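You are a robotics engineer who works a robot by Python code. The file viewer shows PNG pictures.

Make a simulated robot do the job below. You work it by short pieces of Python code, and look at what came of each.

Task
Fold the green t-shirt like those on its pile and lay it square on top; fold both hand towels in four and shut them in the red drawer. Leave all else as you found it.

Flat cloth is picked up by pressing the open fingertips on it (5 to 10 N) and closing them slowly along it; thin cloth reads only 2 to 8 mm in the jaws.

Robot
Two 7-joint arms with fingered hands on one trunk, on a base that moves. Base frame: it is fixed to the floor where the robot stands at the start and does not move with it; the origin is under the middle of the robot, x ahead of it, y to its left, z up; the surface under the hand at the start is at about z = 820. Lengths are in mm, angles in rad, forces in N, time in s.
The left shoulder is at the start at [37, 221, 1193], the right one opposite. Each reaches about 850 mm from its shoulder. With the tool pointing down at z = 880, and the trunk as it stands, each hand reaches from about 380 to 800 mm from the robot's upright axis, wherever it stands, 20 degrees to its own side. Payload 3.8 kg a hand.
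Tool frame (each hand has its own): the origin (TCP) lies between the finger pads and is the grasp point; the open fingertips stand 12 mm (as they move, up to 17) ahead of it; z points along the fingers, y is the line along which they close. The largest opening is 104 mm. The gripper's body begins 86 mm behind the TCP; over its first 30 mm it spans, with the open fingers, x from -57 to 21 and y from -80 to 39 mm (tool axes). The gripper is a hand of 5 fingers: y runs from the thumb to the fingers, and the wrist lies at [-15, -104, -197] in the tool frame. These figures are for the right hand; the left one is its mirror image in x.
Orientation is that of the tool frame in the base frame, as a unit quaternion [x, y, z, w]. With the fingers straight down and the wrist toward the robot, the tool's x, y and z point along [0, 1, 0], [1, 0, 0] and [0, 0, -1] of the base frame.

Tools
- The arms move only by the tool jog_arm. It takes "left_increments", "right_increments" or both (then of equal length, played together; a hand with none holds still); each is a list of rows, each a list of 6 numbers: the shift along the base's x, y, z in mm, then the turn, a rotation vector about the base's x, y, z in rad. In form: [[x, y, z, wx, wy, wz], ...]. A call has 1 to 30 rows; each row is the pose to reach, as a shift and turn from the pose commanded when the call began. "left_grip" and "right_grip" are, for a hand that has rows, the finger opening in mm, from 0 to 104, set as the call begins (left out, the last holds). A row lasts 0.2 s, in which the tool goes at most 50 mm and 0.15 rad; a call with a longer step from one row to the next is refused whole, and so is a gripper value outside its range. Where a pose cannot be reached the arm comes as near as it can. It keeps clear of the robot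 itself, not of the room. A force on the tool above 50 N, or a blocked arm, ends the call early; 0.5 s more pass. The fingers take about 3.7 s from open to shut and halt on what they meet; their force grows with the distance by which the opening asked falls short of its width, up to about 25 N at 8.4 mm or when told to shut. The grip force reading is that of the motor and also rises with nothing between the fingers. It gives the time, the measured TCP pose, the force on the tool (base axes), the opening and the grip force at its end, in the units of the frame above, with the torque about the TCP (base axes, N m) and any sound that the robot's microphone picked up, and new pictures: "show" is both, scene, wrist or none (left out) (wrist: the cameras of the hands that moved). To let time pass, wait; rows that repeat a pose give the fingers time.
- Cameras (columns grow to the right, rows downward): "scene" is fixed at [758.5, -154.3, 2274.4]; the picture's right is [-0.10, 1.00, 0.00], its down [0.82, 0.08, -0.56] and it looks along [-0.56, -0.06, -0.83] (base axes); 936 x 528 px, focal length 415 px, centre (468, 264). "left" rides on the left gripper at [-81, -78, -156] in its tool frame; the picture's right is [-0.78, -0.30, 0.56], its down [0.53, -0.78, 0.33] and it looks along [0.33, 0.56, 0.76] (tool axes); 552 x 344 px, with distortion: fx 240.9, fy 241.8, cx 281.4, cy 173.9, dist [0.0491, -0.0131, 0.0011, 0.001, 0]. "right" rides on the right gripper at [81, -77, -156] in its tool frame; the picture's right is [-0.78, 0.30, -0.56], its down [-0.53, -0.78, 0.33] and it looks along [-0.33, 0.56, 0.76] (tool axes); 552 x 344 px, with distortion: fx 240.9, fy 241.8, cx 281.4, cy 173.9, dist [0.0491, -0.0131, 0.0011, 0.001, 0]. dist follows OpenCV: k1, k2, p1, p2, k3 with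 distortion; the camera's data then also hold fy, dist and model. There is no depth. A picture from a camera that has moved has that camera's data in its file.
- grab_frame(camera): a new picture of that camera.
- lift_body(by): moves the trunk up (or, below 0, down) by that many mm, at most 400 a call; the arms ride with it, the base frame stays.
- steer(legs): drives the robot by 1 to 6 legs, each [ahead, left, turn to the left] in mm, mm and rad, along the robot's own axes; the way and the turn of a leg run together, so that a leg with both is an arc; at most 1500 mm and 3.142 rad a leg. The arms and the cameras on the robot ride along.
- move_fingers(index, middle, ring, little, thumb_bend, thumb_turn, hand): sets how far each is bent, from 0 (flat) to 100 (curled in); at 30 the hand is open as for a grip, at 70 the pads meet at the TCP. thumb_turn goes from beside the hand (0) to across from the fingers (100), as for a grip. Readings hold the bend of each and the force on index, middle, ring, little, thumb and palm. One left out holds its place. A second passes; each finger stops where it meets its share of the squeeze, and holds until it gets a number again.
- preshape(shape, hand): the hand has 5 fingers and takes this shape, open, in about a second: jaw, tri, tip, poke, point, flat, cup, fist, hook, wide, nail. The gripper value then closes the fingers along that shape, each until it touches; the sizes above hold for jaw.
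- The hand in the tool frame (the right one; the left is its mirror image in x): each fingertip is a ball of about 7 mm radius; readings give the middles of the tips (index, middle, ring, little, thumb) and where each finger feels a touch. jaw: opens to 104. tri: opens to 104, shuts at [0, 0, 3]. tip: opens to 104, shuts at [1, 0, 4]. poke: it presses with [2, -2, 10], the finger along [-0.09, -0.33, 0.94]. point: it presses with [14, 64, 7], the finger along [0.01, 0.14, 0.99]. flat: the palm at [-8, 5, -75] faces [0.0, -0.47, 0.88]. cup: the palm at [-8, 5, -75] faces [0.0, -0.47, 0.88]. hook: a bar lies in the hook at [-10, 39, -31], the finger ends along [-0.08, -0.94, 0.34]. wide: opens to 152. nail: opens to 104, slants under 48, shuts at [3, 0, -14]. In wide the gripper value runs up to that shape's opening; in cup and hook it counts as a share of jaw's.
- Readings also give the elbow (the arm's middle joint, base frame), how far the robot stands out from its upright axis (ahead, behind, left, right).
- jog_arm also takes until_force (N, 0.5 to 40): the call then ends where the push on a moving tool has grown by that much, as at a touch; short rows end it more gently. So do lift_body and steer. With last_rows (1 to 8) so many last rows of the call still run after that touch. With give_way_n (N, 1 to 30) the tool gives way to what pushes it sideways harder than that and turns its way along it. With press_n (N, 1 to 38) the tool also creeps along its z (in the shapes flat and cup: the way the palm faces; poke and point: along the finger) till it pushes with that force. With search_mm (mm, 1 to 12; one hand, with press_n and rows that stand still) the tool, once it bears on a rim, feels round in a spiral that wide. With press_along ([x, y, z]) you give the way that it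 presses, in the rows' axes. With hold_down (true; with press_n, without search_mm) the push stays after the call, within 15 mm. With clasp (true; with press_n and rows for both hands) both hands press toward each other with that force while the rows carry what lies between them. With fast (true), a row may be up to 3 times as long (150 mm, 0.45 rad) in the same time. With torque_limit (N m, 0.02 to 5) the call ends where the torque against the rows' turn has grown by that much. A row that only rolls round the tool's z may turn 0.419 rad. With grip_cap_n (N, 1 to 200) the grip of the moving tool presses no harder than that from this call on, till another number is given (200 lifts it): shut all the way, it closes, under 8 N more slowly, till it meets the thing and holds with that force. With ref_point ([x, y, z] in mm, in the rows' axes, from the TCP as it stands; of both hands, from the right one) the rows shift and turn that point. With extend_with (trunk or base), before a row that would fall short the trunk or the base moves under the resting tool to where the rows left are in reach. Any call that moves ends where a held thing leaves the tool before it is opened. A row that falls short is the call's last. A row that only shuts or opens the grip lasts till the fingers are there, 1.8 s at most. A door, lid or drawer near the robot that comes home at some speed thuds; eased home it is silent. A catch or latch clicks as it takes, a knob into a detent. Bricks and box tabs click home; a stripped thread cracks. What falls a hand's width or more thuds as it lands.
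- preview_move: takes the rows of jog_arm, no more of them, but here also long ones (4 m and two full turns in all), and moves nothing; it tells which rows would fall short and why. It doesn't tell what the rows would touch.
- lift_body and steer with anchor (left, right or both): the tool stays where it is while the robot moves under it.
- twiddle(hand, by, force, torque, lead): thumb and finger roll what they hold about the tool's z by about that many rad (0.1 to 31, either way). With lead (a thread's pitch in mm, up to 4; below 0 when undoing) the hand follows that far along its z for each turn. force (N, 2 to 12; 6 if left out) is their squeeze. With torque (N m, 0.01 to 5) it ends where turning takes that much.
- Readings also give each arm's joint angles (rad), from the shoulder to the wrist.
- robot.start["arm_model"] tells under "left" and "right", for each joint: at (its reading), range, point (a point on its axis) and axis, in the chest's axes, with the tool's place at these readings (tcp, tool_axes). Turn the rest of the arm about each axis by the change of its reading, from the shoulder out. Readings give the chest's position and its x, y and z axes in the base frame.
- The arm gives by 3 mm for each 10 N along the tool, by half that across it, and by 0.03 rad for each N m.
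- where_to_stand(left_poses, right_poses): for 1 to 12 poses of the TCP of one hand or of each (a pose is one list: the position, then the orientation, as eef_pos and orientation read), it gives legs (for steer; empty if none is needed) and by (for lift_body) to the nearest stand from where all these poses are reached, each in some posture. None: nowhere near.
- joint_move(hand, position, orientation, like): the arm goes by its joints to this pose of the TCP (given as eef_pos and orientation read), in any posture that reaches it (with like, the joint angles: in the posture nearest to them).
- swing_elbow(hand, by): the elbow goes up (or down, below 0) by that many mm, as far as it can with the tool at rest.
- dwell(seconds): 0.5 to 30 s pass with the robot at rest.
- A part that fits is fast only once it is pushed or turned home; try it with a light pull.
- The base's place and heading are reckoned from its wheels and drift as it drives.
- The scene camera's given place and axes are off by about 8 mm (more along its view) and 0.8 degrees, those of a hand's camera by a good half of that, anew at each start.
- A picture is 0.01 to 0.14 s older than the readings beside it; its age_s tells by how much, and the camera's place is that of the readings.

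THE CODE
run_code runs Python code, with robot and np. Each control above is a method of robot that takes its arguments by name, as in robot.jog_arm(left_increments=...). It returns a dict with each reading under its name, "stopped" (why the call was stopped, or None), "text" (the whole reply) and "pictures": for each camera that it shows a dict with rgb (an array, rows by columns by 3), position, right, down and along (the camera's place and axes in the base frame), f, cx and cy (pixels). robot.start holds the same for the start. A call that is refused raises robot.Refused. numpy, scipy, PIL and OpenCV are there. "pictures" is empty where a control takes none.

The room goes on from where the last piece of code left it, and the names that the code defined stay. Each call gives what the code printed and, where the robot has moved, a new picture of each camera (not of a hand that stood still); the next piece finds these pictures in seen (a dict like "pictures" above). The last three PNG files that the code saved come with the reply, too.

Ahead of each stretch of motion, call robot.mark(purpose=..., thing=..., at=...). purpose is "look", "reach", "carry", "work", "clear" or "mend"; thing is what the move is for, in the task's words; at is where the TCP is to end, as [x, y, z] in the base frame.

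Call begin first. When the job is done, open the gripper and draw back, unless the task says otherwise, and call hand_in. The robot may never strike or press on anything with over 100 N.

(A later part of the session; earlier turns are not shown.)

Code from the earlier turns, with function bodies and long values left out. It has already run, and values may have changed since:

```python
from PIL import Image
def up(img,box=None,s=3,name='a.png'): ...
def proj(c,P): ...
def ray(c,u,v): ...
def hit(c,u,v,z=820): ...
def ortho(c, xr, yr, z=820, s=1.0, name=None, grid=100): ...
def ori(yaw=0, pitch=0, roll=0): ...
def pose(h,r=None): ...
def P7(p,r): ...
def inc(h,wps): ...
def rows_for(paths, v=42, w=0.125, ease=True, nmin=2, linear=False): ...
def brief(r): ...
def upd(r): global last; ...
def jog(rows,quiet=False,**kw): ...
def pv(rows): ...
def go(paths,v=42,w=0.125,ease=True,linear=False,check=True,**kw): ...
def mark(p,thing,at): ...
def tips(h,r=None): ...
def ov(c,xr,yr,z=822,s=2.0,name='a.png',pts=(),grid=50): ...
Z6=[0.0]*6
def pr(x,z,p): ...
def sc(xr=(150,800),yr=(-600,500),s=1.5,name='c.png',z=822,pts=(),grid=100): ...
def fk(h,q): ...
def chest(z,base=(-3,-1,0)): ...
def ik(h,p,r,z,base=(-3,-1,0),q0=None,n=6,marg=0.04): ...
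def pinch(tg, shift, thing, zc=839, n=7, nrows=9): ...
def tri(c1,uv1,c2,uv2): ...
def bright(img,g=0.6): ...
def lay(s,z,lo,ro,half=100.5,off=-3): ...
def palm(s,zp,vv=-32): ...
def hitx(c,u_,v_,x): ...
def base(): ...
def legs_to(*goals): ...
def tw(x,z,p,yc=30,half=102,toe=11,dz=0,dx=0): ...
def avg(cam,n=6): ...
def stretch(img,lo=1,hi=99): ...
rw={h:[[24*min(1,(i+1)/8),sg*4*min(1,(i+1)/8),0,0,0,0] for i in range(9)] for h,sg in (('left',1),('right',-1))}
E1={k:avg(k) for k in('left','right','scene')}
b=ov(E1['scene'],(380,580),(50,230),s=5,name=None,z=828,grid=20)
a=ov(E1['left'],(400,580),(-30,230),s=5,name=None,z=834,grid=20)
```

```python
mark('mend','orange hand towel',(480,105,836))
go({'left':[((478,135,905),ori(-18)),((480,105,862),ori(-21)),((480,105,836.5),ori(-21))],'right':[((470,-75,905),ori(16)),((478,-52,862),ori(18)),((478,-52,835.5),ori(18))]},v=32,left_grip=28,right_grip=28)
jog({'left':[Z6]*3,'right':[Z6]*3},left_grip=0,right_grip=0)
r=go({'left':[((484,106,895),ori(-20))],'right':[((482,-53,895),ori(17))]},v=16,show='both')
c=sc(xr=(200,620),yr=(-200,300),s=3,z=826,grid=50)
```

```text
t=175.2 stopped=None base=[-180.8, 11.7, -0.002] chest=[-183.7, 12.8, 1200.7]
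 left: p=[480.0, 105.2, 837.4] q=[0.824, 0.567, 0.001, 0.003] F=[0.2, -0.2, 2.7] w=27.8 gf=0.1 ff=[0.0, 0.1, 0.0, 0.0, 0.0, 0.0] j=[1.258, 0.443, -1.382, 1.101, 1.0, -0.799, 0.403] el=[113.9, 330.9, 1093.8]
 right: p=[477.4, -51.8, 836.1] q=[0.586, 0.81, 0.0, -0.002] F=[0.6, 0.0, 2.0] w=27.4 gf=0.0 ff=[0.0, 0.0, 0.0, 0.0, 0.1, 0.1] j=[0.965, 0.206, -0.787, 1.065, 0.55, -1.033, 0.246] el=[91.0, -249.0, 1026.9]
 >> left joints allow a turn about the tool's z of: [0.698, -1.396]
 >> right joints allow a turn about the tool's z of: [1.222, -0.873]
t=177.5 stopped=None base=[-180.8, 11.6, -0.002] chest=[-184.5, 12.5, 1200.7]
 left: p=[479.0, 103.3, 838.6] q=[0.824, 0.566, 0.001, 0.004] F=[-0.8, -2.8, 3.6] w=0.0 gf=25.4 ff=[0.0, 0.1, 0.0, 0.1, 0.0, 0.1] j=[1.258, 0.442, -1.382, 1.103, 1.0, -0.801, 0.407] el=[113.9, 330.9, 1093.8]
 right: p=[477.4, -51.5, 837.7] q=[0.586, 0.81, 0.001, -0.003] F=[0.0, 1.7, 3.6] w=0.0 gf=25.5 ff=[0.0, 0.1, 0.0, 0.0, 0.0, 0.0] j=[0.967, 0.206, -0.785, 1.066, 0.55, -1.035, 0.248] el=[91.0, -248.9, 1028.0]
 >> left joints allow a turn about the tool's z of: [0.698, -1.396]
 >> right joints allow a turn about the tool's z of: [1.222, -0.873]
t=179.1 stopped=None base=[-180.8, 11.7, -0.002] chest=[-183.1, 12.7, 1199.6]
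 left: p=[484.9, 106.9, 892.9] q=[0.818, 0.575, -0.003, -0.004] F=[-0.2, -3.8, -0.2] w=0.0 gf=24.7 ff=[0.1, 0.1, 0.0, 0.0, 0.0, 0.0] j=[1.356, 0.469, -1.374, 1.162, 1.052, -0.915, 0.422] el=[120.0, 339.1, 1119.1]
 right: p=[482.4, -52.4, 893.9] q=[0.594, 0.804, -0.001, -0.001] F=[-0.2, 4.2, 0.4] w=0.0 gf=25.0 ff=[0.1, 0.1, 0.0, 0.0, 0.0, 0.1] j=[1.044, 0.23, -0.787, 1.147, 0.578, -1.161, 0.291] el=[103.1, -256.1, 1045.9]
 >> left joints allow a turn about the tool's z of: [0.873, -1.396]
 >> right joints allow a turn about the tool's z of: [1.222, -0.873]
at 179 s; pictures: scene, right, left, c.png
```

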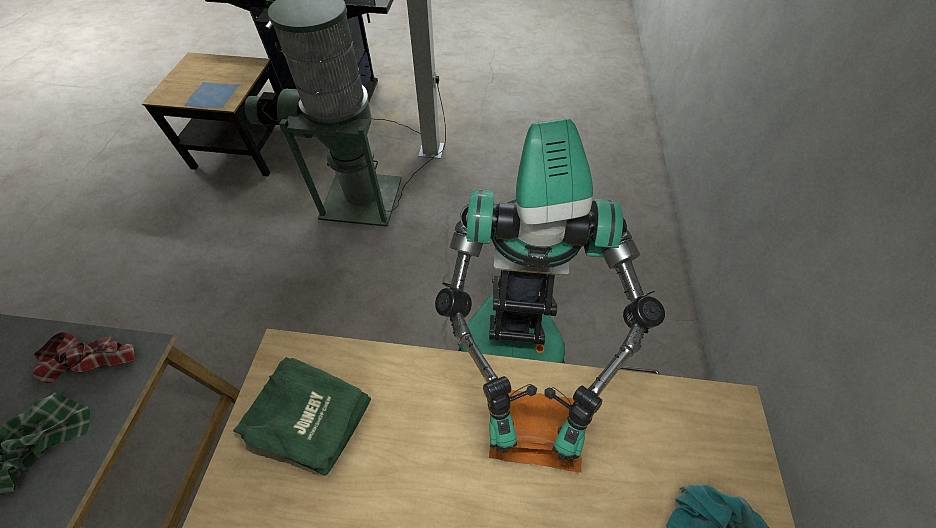

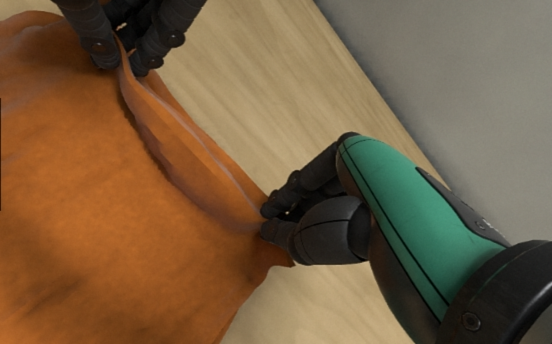

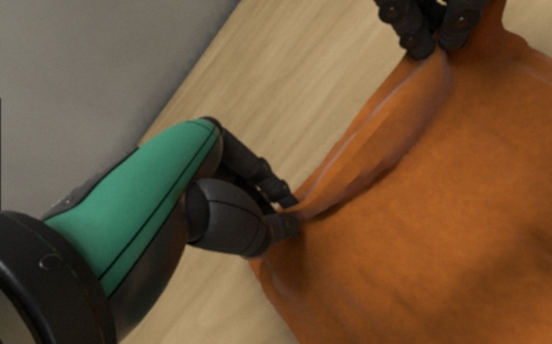

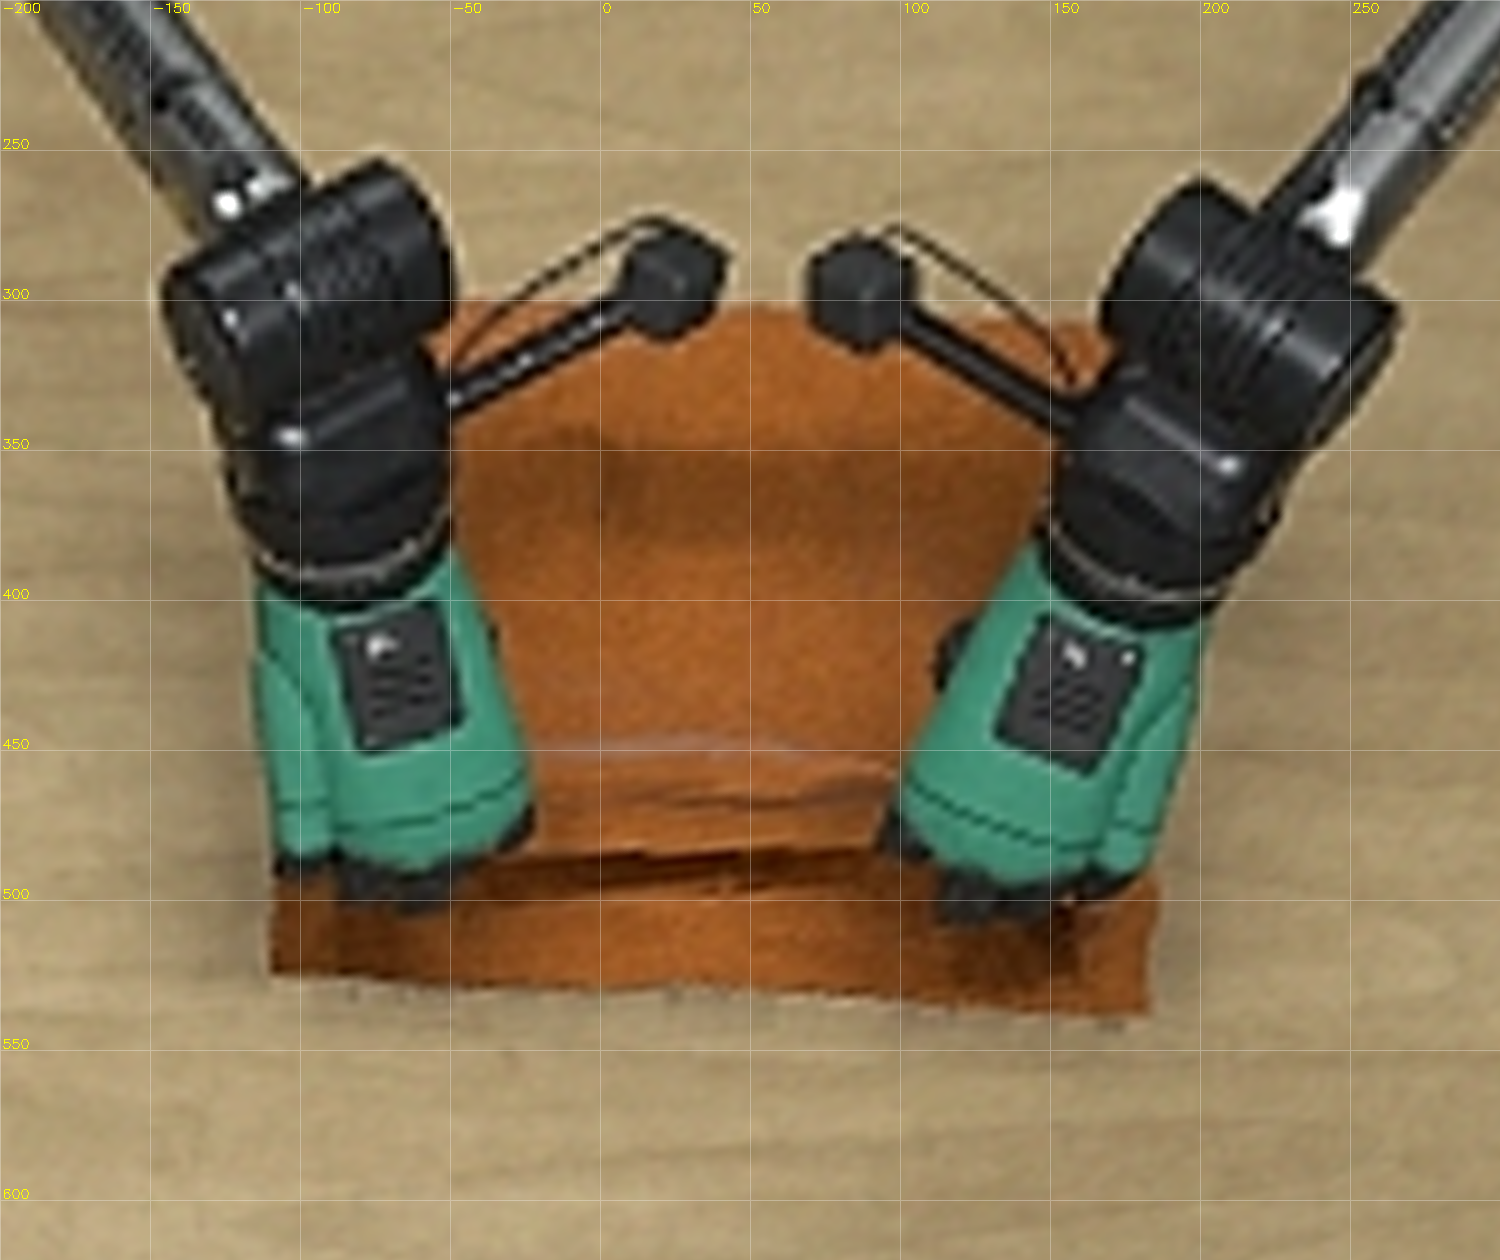

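```python
mark('mend','orange hand towel',(505,105,862))
go({'left':[((504,104,890),ori(-20,4)),((505,104,864),ori(-20,8))],'right':[((497,-52,890),ori(17,4)),((498,-52,864),ori(17,8))]},v=10,show='none')
rw={h:[[0,0,0,0,0,0],[0,0,1,0,0,0],[2,sg*2,3,0,0,0],[4,sg*4,8,0,0,0],[6,sg*8,20,0,0,0]] for h,sg in (('left',1),('right',-1))}
mark('clear','orange hand towel',(470,270,1000))
jog(rw,left_grip=36,right_grip=36,quiet=True)
r=go({'left':[((470,270,1000),ori(-10,5))],'right':[((430,-190,1000),ori(10,5))]})
c=sc(xr=(200,620),yr=(-200,300),s=3,z=826,grid=50)
```

```text
t=181.0 stopped=None base=[-180.8, 11.7, -0.002] chest=[-183.3, 13.0, 1199.6]
 left: p=[505.2, 105.1, 864.3] q=[0.818, 0.571, 0.041, 0.055] F=[0.0, -2.1, -0.3] w=0.0 gf=24.7 ff=[0.0, 0.1, 0.0, 0.0, 0.1, 0.0] j=[1.272, 0.469, -1.37, 1.131, 0.918, -0.709, 0.469] el=[113.1, 337.9, 1096.9]
 right: p=[497.7, -52.7, 862.9] q=[0.595, 0.801, 0.057, 0.041] F=[0.0, 1.9, 0.5] w=0.0 gf=24.9 ff=[0.0, 0.0, 0.1, 0.0, 0.0, 0.0] j=[0.953, 0.248, -0.785, 1.148, 0.489, -0.942, 0.321] el=[87.0, -260.9, 1024.1]
 >> left joints allow a turn about the tool's z of: [0.873, -1.396]
 >> right joints allow a turn about the tool's z of: [1.396, -0.873]
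t=185.6 stopped=None base=[-180.8, 11.7, -0.002] chest=[-183.7, 12.8, 1200.5]
 left: p=[470.3, 270.5, 1000.4] q=[0.766, 0.641, 0.032, 0.037] F=[0.3, -0.5, -0.2] w=37.0 gf=0.1 ff=[0.1, 0.1, 0.1, 0.0, 0.0, 0.0] j=[1.414, 0.913, -1.25, 1.471, 1.121, -0.984, 0.428] el=[54.9, 447.0, 1156.9]
 right: p=[429.9, -189.2, 1000.1] q=[0.641, 0.766, 0.037, 0.03] F=[-0.2, 0.3, 0.1] w=36.3 gf=0.1 ff=[0.0, 0.0, 0.0, 0.0, 0.1, 0.0] j=[0.92, 0.648, -0.576, 1.688, 0.707, -1.356, 0.379] el=[50.0, -373.0, 1052.0]
 >> left joints allow a turn about the tool's z of: [1.222, -2.094]
 >> right joints allow a turn about the tool's z of: [2.443, -1.745]
at 186 s; pictures: scene, right, left, c.png
```

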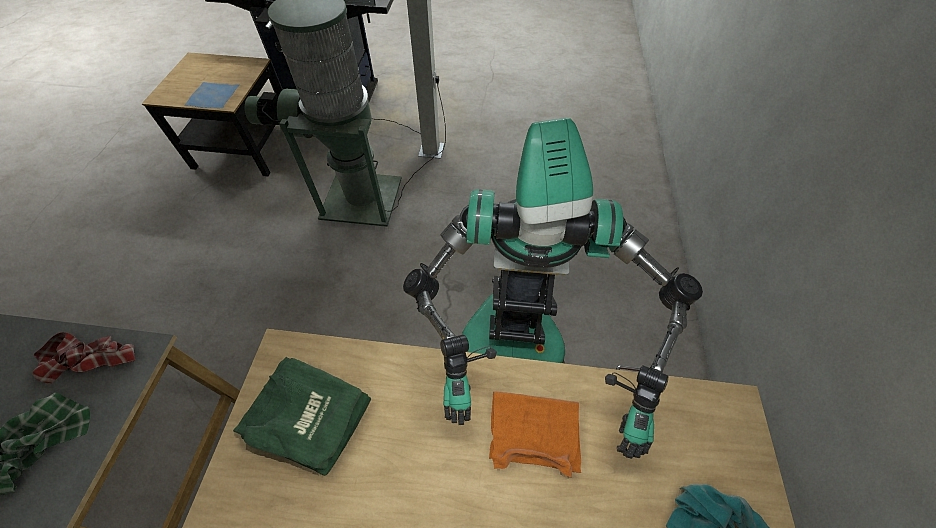

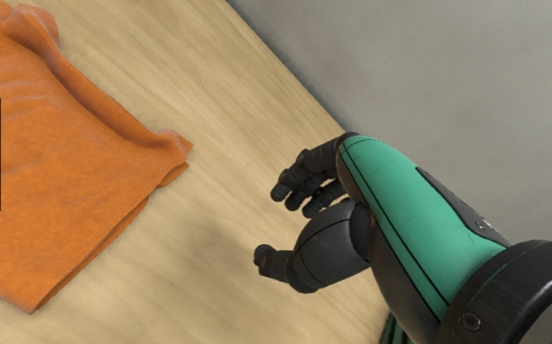

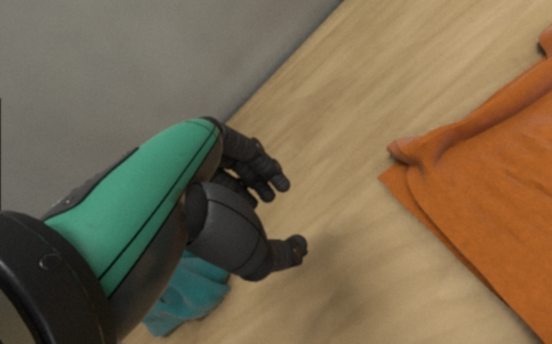

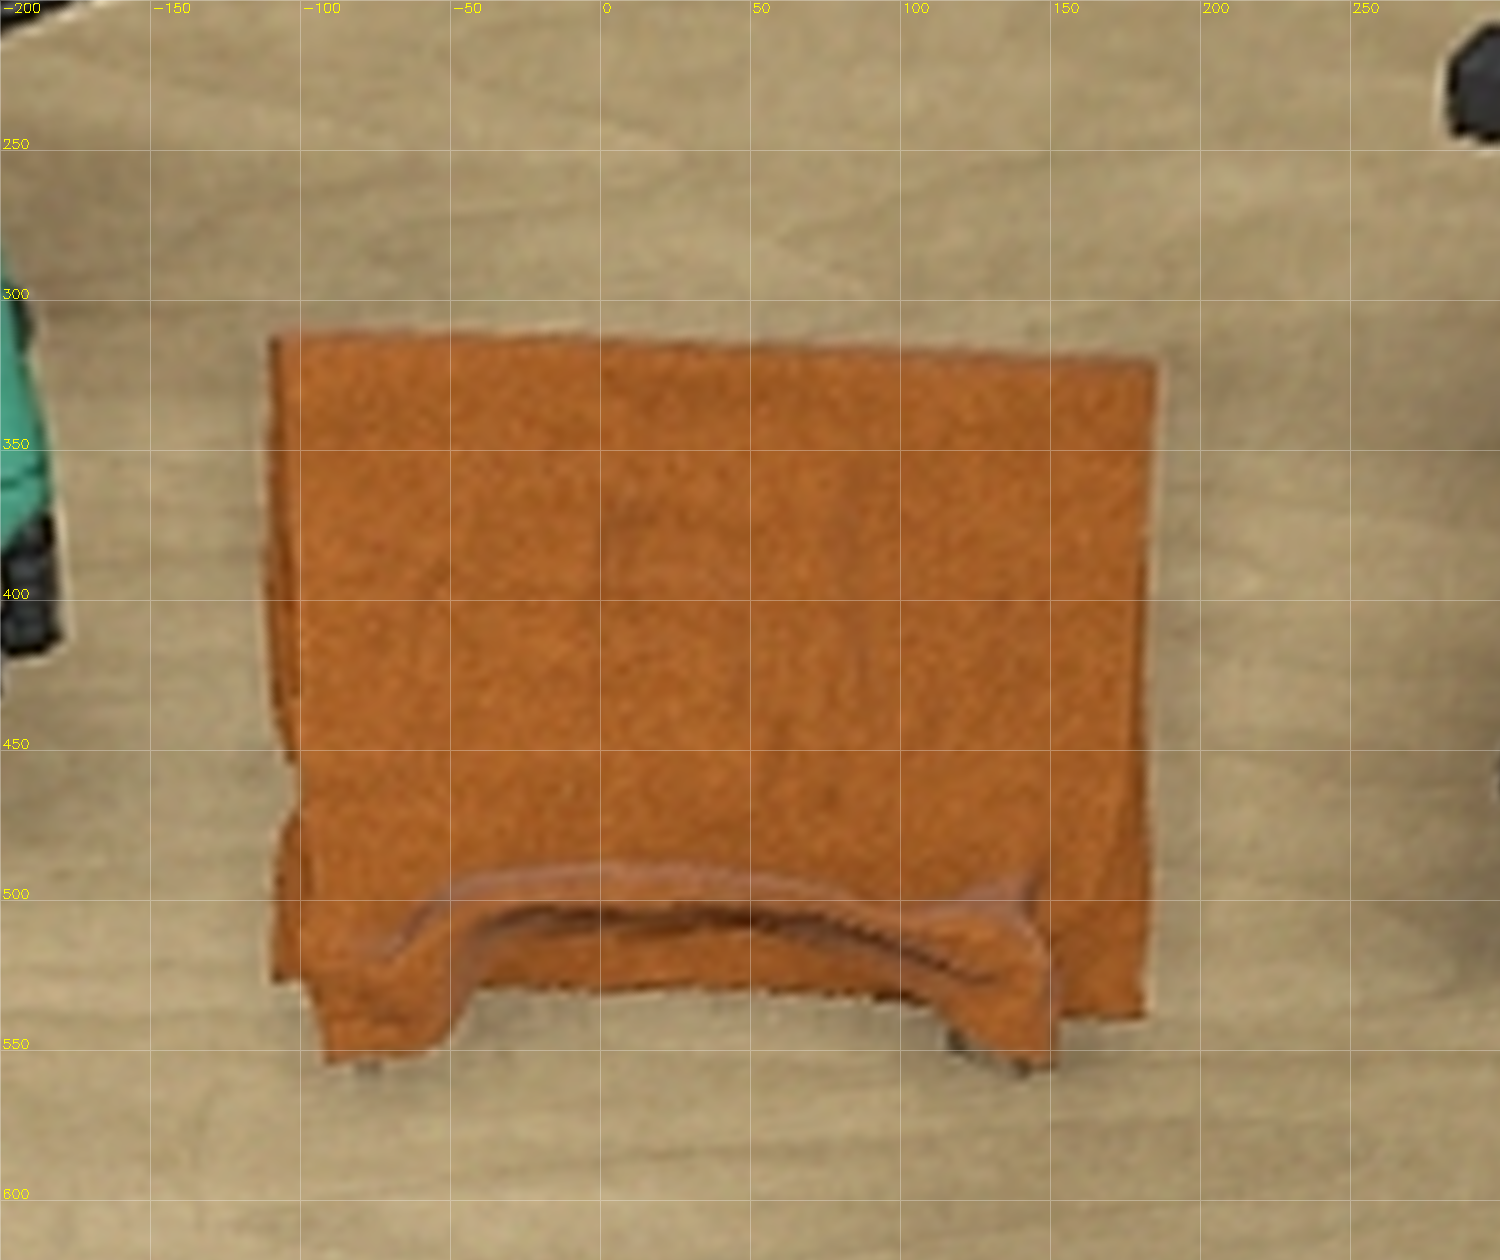

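```python
mark('mend','orange hand towel',(335,160,866))
r=go({'left':[((380,190,915),ori(-8,6)),((336,160,866),ori(-7,6))],'right':[((360,-110,915),ori(6,6)),((324,-76,866),ori(4,6))]},left_grip=31,right_grip=31,show='both')
P=r['pictures']
a=ov(P['left'],(270,450),(60,240),s=5,pts=tips('left'),name=None,z=826,grid=20)
b=ov(P['right'],(270,450),(-150,30),s=5,pts=tips('right'),name=None,z=826,grid=20)
Image.fromarray(bright(np.hstack([b,a]),0.8)).save('a.png')
```

```text
t=187.4 stopped=None base=[-180.8, 11.7, -0.002] chest=[-183.6, 12.6, 1200.3]
 left: p=[335.1, 159.4, 865.7] q=[0.747, 0.663, 0.031, 0.036] F=[0.1, -0.4, -0.1] w=30.0 gf=0.1 ff=[0.0, 0.1, 0.0, 0.0, 0.0, 0.1] j=[1.131, 0.956, -1.403, 1.99, 0.517, -1.047, 1.14] el=[25.8, 454.8, 1104.0]
 right: p=[323.7, -76.0, 865.2] q=[0.682, 0.729, 0.037, 0.036] F=[0.2, 0.0, 0.1] w=29.2 gf=0.1 ff=[0.1, 0.0, 0.0, 0.0, 0.1, 0.0] j=[0.59, 0.562, -0.82, 1.979, 0.206, -1.358, 0.853] el=[-4.1, -346.9, 978.9]
 >> left joints allow a turn about the tool's z of: [3.665, -2.094]
 >> right joints allow a turn about the tool's z of: [1.396, -3.84]
at 187 s; pictures: scene, right, left, a.png
```

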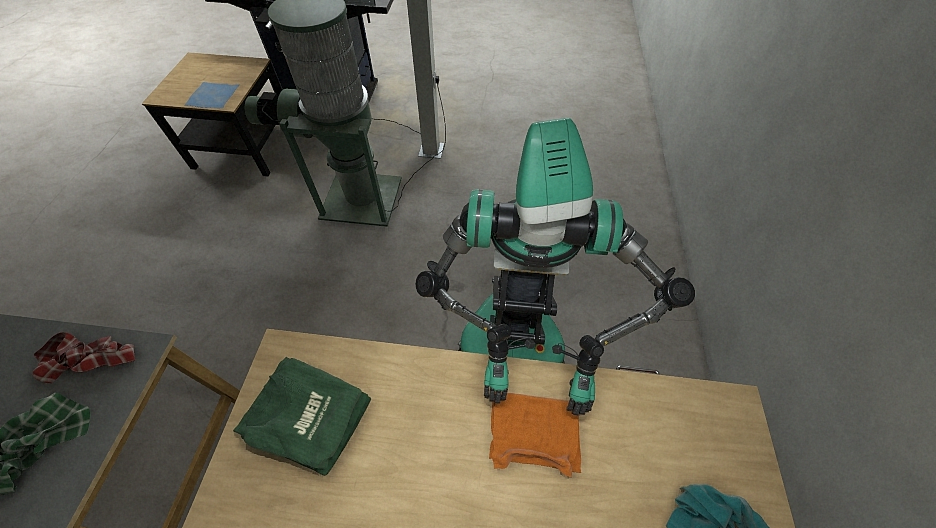

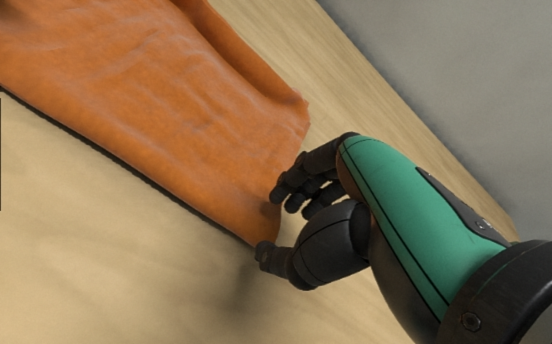

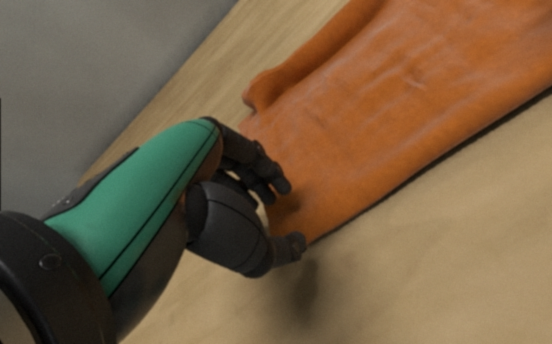

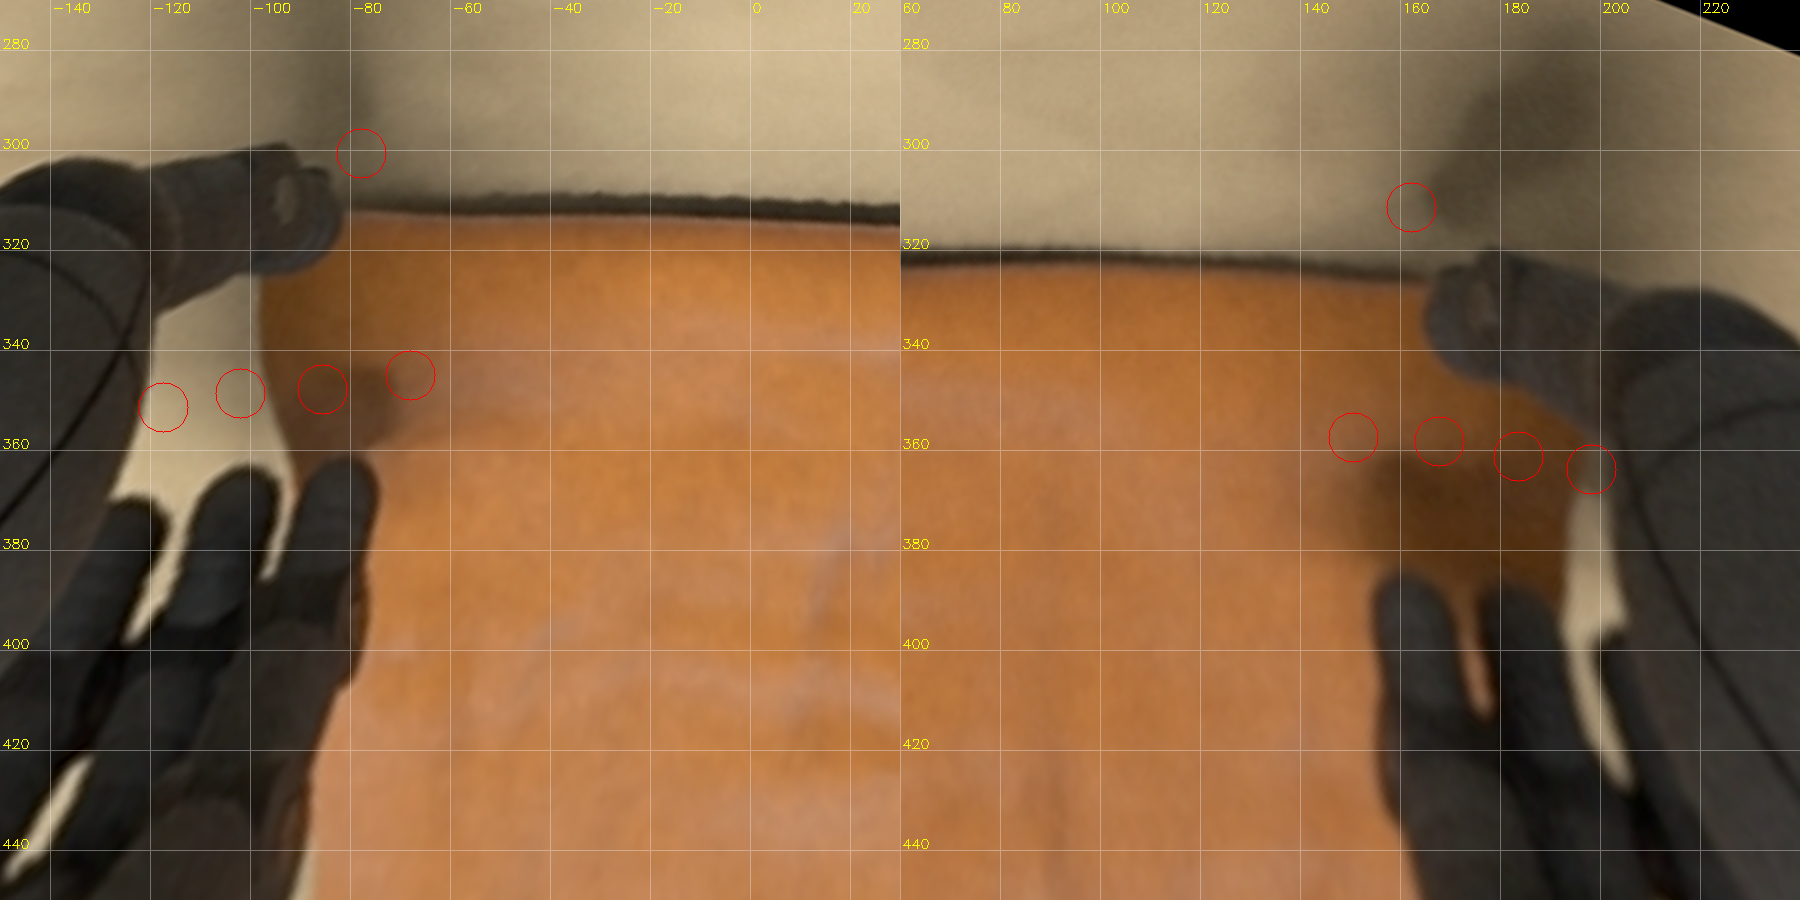

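```python
r=pinch({'left':((333,165),ori(-7,6)),'right':((321,-75),ori(4,6))},{'left':(0,0),'right':(0,0)},'orange hand towel',zc=840,n=6,nrows=6)
mark('mend','orange hand towel',(400,165,930))
r=go({'left':[((338,165,858),ori(-7,6)),((400,165,930),ori(-7,10))],'right':[((326,-75,858),ori(4,6)),((392,-76,930),ori(5,10))]},v=22)
```

```text
left touch [334.1, 165.7, 834.5] [-0.4, 0.8, 5.7]
right touch [321.9, -75.1, 832.0] [-0.5, -0.5, 3.0]
left touch2 [333.7, 165.2, 834.5] [-0.5, 0.1, 5.3]
right touch2 [322.1, -74.9, 831.7] [-1.7, -1.0, 6.2]
t=194.4 stopped=None base=[-180.8, 11.7, -0.002] chest=[-184.6, 13.3, 1200.3]
 left: p=[334.5, 166.2, 835.6] q=[0.747, 0.663, 0.038, 0.042] F=[0.8, 1.6, 6.0] w=3.0 gf=25.5 ff=[0.1, 0.1, 0.0, 0.1, 0.0, 0.0] j=[1.066, 0.951, -1.417, 1.948, 0.426, -0.984, 1.175] el=[21.0, 454.1, 1092.0]
 right: p=[322.0, -73.4, 833.4] q=[0.68, 0.731, 0.04, 0.036] F=[-0.1, 1.6, 5.7] w=0.0 gf=25.1 ff=[0.1, 0.0, 0.0, 0.0, 0.0, 0.0] j=[0.543, 0.555, -0.843, 1.927, 0.152, -1.274, 0.873] el=[-14.1, -344.1, 971.7]
 >> left joints allow a turn about the tool's z of: [0.698, -2.269]
 >> right joints allow a turn about the tool's z of: [1.571, -3.665]
t=196.5 stopped=None base=[-180.8, 11.7, -0.002] chest=[-183.4, 12.7, 1199.8]
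 left: p=[399.8, 163.4, 926.1] q=[0.746, 0.661, 0.057, 0.063] F=[0.0, -0.5, -0.2] w=0.4 gf=25.2 ff=[0.0, 0.0, 0.0, 0.1, 0.0, 0.0] j=[1.237, 0.892, -1.332, 1.852, 0.625, -1.033, 1.012] el=[49.0, 442.0, 1118.1]
 right: p=[392.6, -78.0, 926.5] q=[0.673, 0.734, 0.061, 0.059] F=[-0.1, 0.2, 0.2] w=0.0 gf=24.9 ff=[0.1, 0.1, 0.1, 0.0, 0.1, 0.1] j=[0.761, 0.478, -0.754, 1.829, 0.286, -1.344, 0.724] el=[38.1, -326.1, 999.0]
 >> left joints allow a turn about the tool's z of: [3.316, -2.443]
 >> right joints allow a turn about the tool's z of: [1.571, -2.793]
at 196 s; pictures: scene, right, left
```

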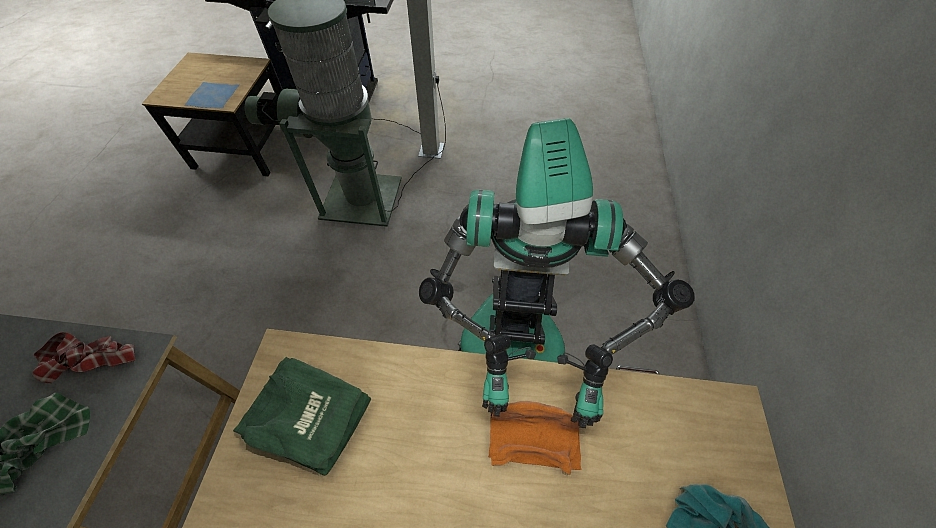

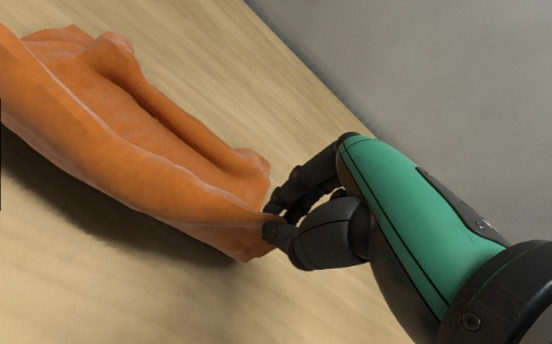

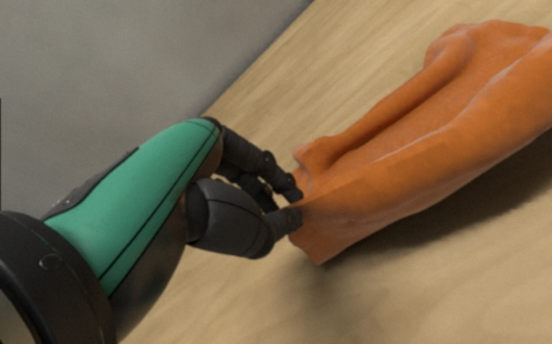

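```python
def tw2(x,z,p,yc=42,half=123,toe=7,dx=3): return ((x+dx,yc+half,z),ori(-toe,p)),((x-dx,yc-half,z),ori(toe,p))
W=[tw2(500,1040,18),tw2(565,1105,26)]
mark('mend','orange hand towel',W[-1][0][0])
r=go({'left':[a for a,b in W],'right':[b for a,b in W]},v=28)
c=avg('scene',3); up(bright(c['rgb'],0.8),(460,400,640,528),7,'a.png')
```

```text
t=199.4 stopped=None base=[-180.8, 11.7, -0.002] chest=[-183.4, 12.7, 1200.2]
 left: p=[568.3, 166.1, 1105.2] q=[0.731, 0.644, 0.149, 0.169] F=[-0.2, -1.7, -1.1] w=0.4 gf=25.2 ff=[0.0, 0.0, 0.0, 0.1, 0.0, 0.1] j=[1.517, 0.585, -1.21, 1.26, 0.754, -0.853, 0.679] el=[114.9, 370.9, 1169.0]
 right: p=[561.7, -80.3, 1104.4] q=[0.644, 0.732, 0.166, 0.148] F=[-0.3, 0.3, -0.5] w=0.0 gf=25.0 ff=[0.1, 0.0, 0.0, 0.0, 0.0, 0.1] j=[1.237, 0.258, -0.686, 1.241, 0.368, -1.07, 0.468] el=[126.1, -266.1, 1098.9]
 >> left joints allow a turn about the tool's z of: [1.047, -1.396]
 >> right joints allow a turn about the tool's z of: [1.396, -1.222]
at 200 s; pictures: scene, right, left, a.png
```

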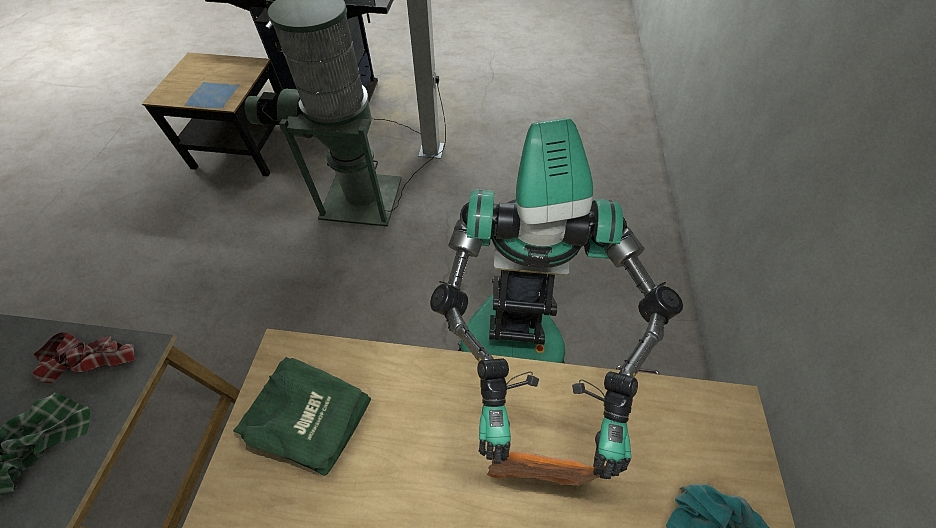

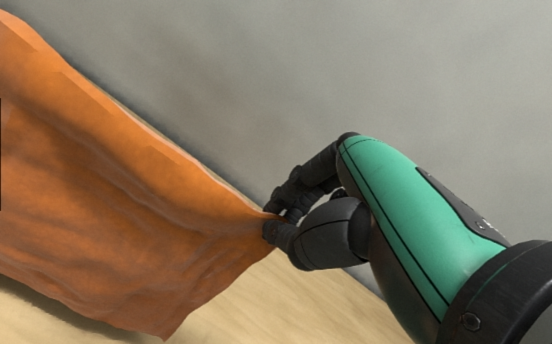

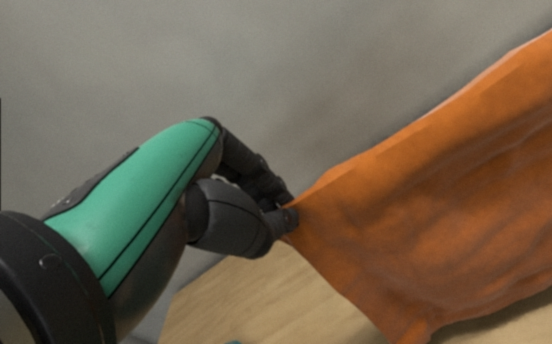

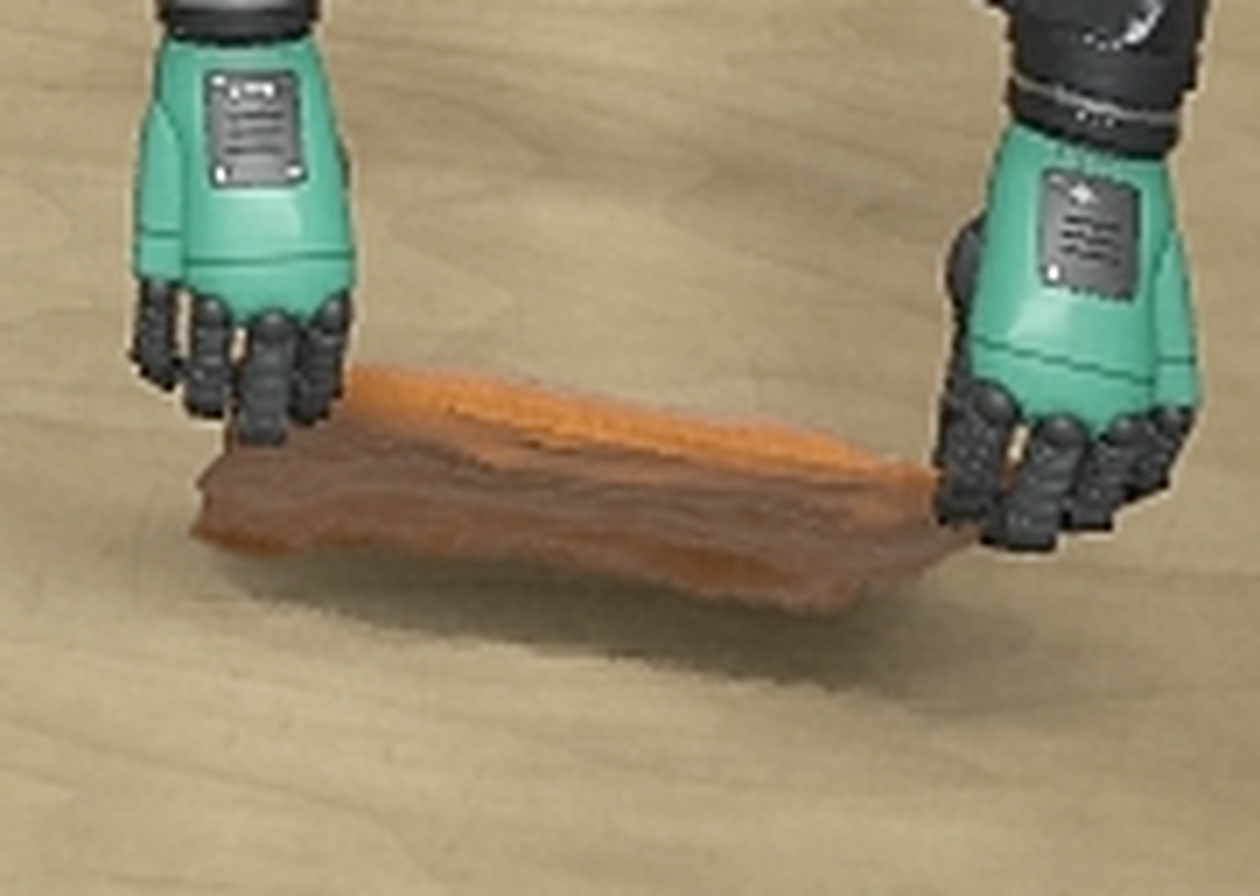

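```python
W=[tw2(545,1052,24),tw2(420,945,22),tw2(300,851,22)]
mark('mend','orange hand towel',W[-1][0][0])
r=go({'left':[a for a,b in W],'right':[b for a,b in W]},v=24)
c=sc(xr=(200,620),yr=(-200,300),s=3,z=826,grid=50)
```

```text
t=203.8 stopped=None base=[-180.8, 11.7, -0.002] chest=[-183.5, 12.7, 1199.8]
 left: p=[302.5, 164.7, 850.9] q=[0.734, 0.652, 0.126, 0.143] F=[-0.1, -1.5, -0.4] w=0.4 gf=25.2 ff=[0.0, 0.0, 0.0, 0.0, 0.1, 0.1] j=[0.85, 1.073, -1.372, 2.166, -0.099, -0.979, 1.464] el=[-23.9, 476.0, 1080.9]
 right: p=[297.3, -81.8, 851.5] q=[0.651, 0.734, 0.148, 0.126] F=[-0.2, -0.1, 0.1] w=0.0 gf=25.3 ff=[0.1, 0.0, 0.0, 0.1, 0.0, 0.0] j=[0.302, 0.677, -0.799, 2.136, -0.192, -1.056, 1.0] el=[-74.9, -376.0, 965.0]
 >> left joints allow a turn about the tool's z of: [0.873, -1.396]
 >> right joints allow a turn about the tool's z of: [1.745, -4.887]
at 204 s; pictures: scene, right, left, c.png
```

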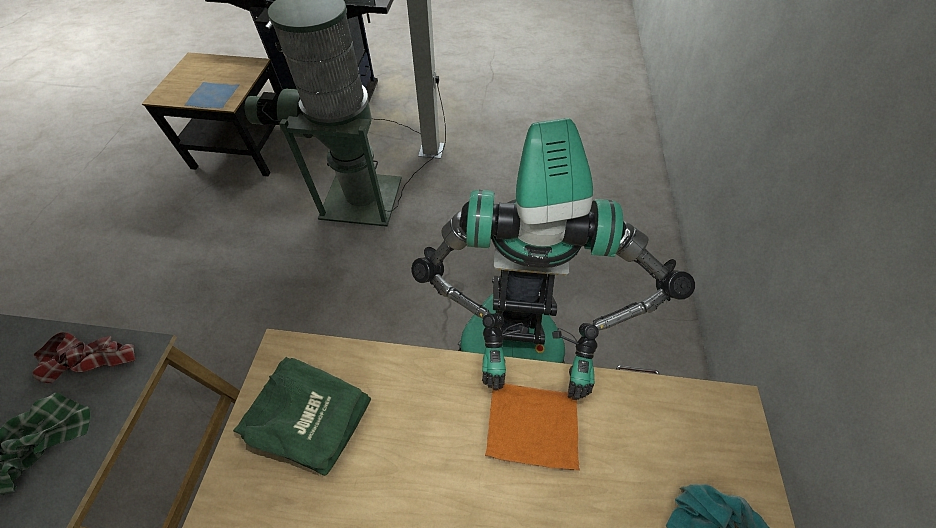

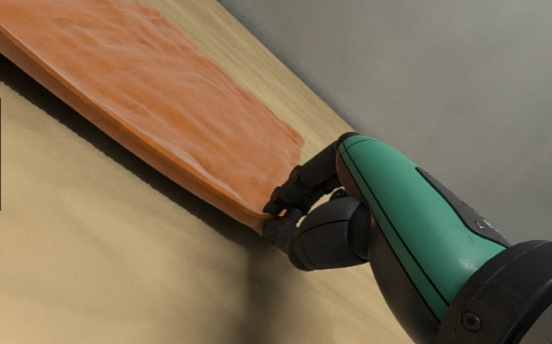

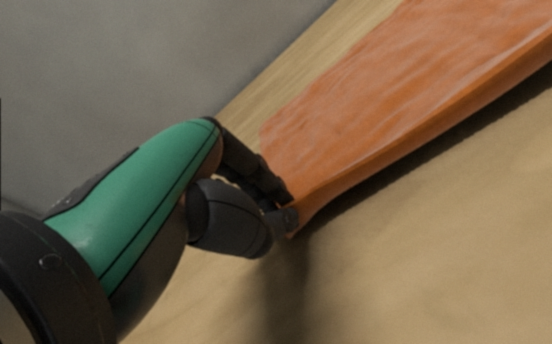

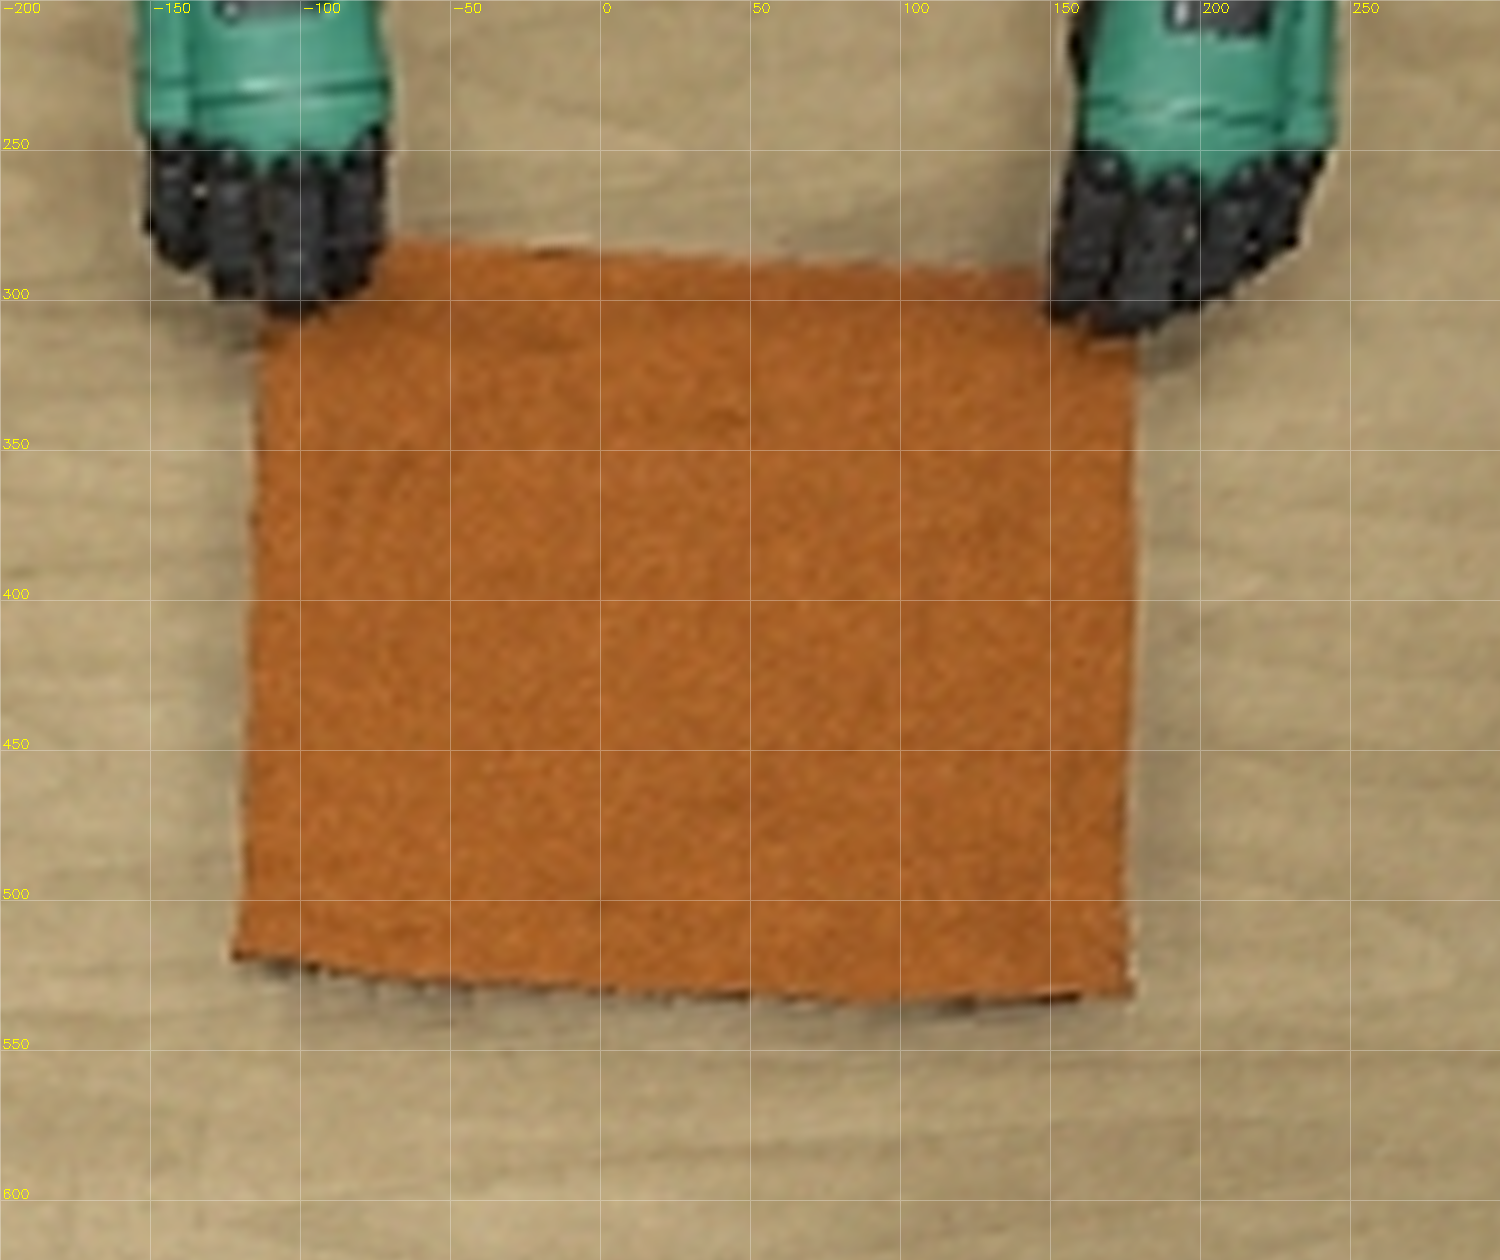

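```python
mark('clear','orange hand towel',(330,200,980))
rw={h:[[-1,0,-3,0,0,0],[-2,0,-4,0,0,0],[-6,0,-4,0,0,0],[-14,0,-3,0,0,0],[-24,0,0,0,0,0],[-30,0,14,0,0,0]] for h in('left','right')}
jog(rw,left_grip=36,right_grip=36,quiet=True)
r=go({'left':[((285,190,920),ori(-10,15)),((400,260,1020),ori(-12,10))],'right':[((280,-100,920),ori(10,15)),((400,-130,1020),ori(14,10))]},quiet=True)
E2={k:avg(k,3) for k in('left','right','scene')}
ov(E2['scene'],(200,620),(-200,300),s=2.5,z=826,name='c.png')
Image.fromarray(np.hstack([stretch(E2['right']['rgb']),stretch(E2['left']['rgb'])])).resize((1104*17//10,344*17//10),Image.LANCZOS).save('a.png')
```

```text
at 208 s; pictures: scene, right, left, c.png, a.png
```

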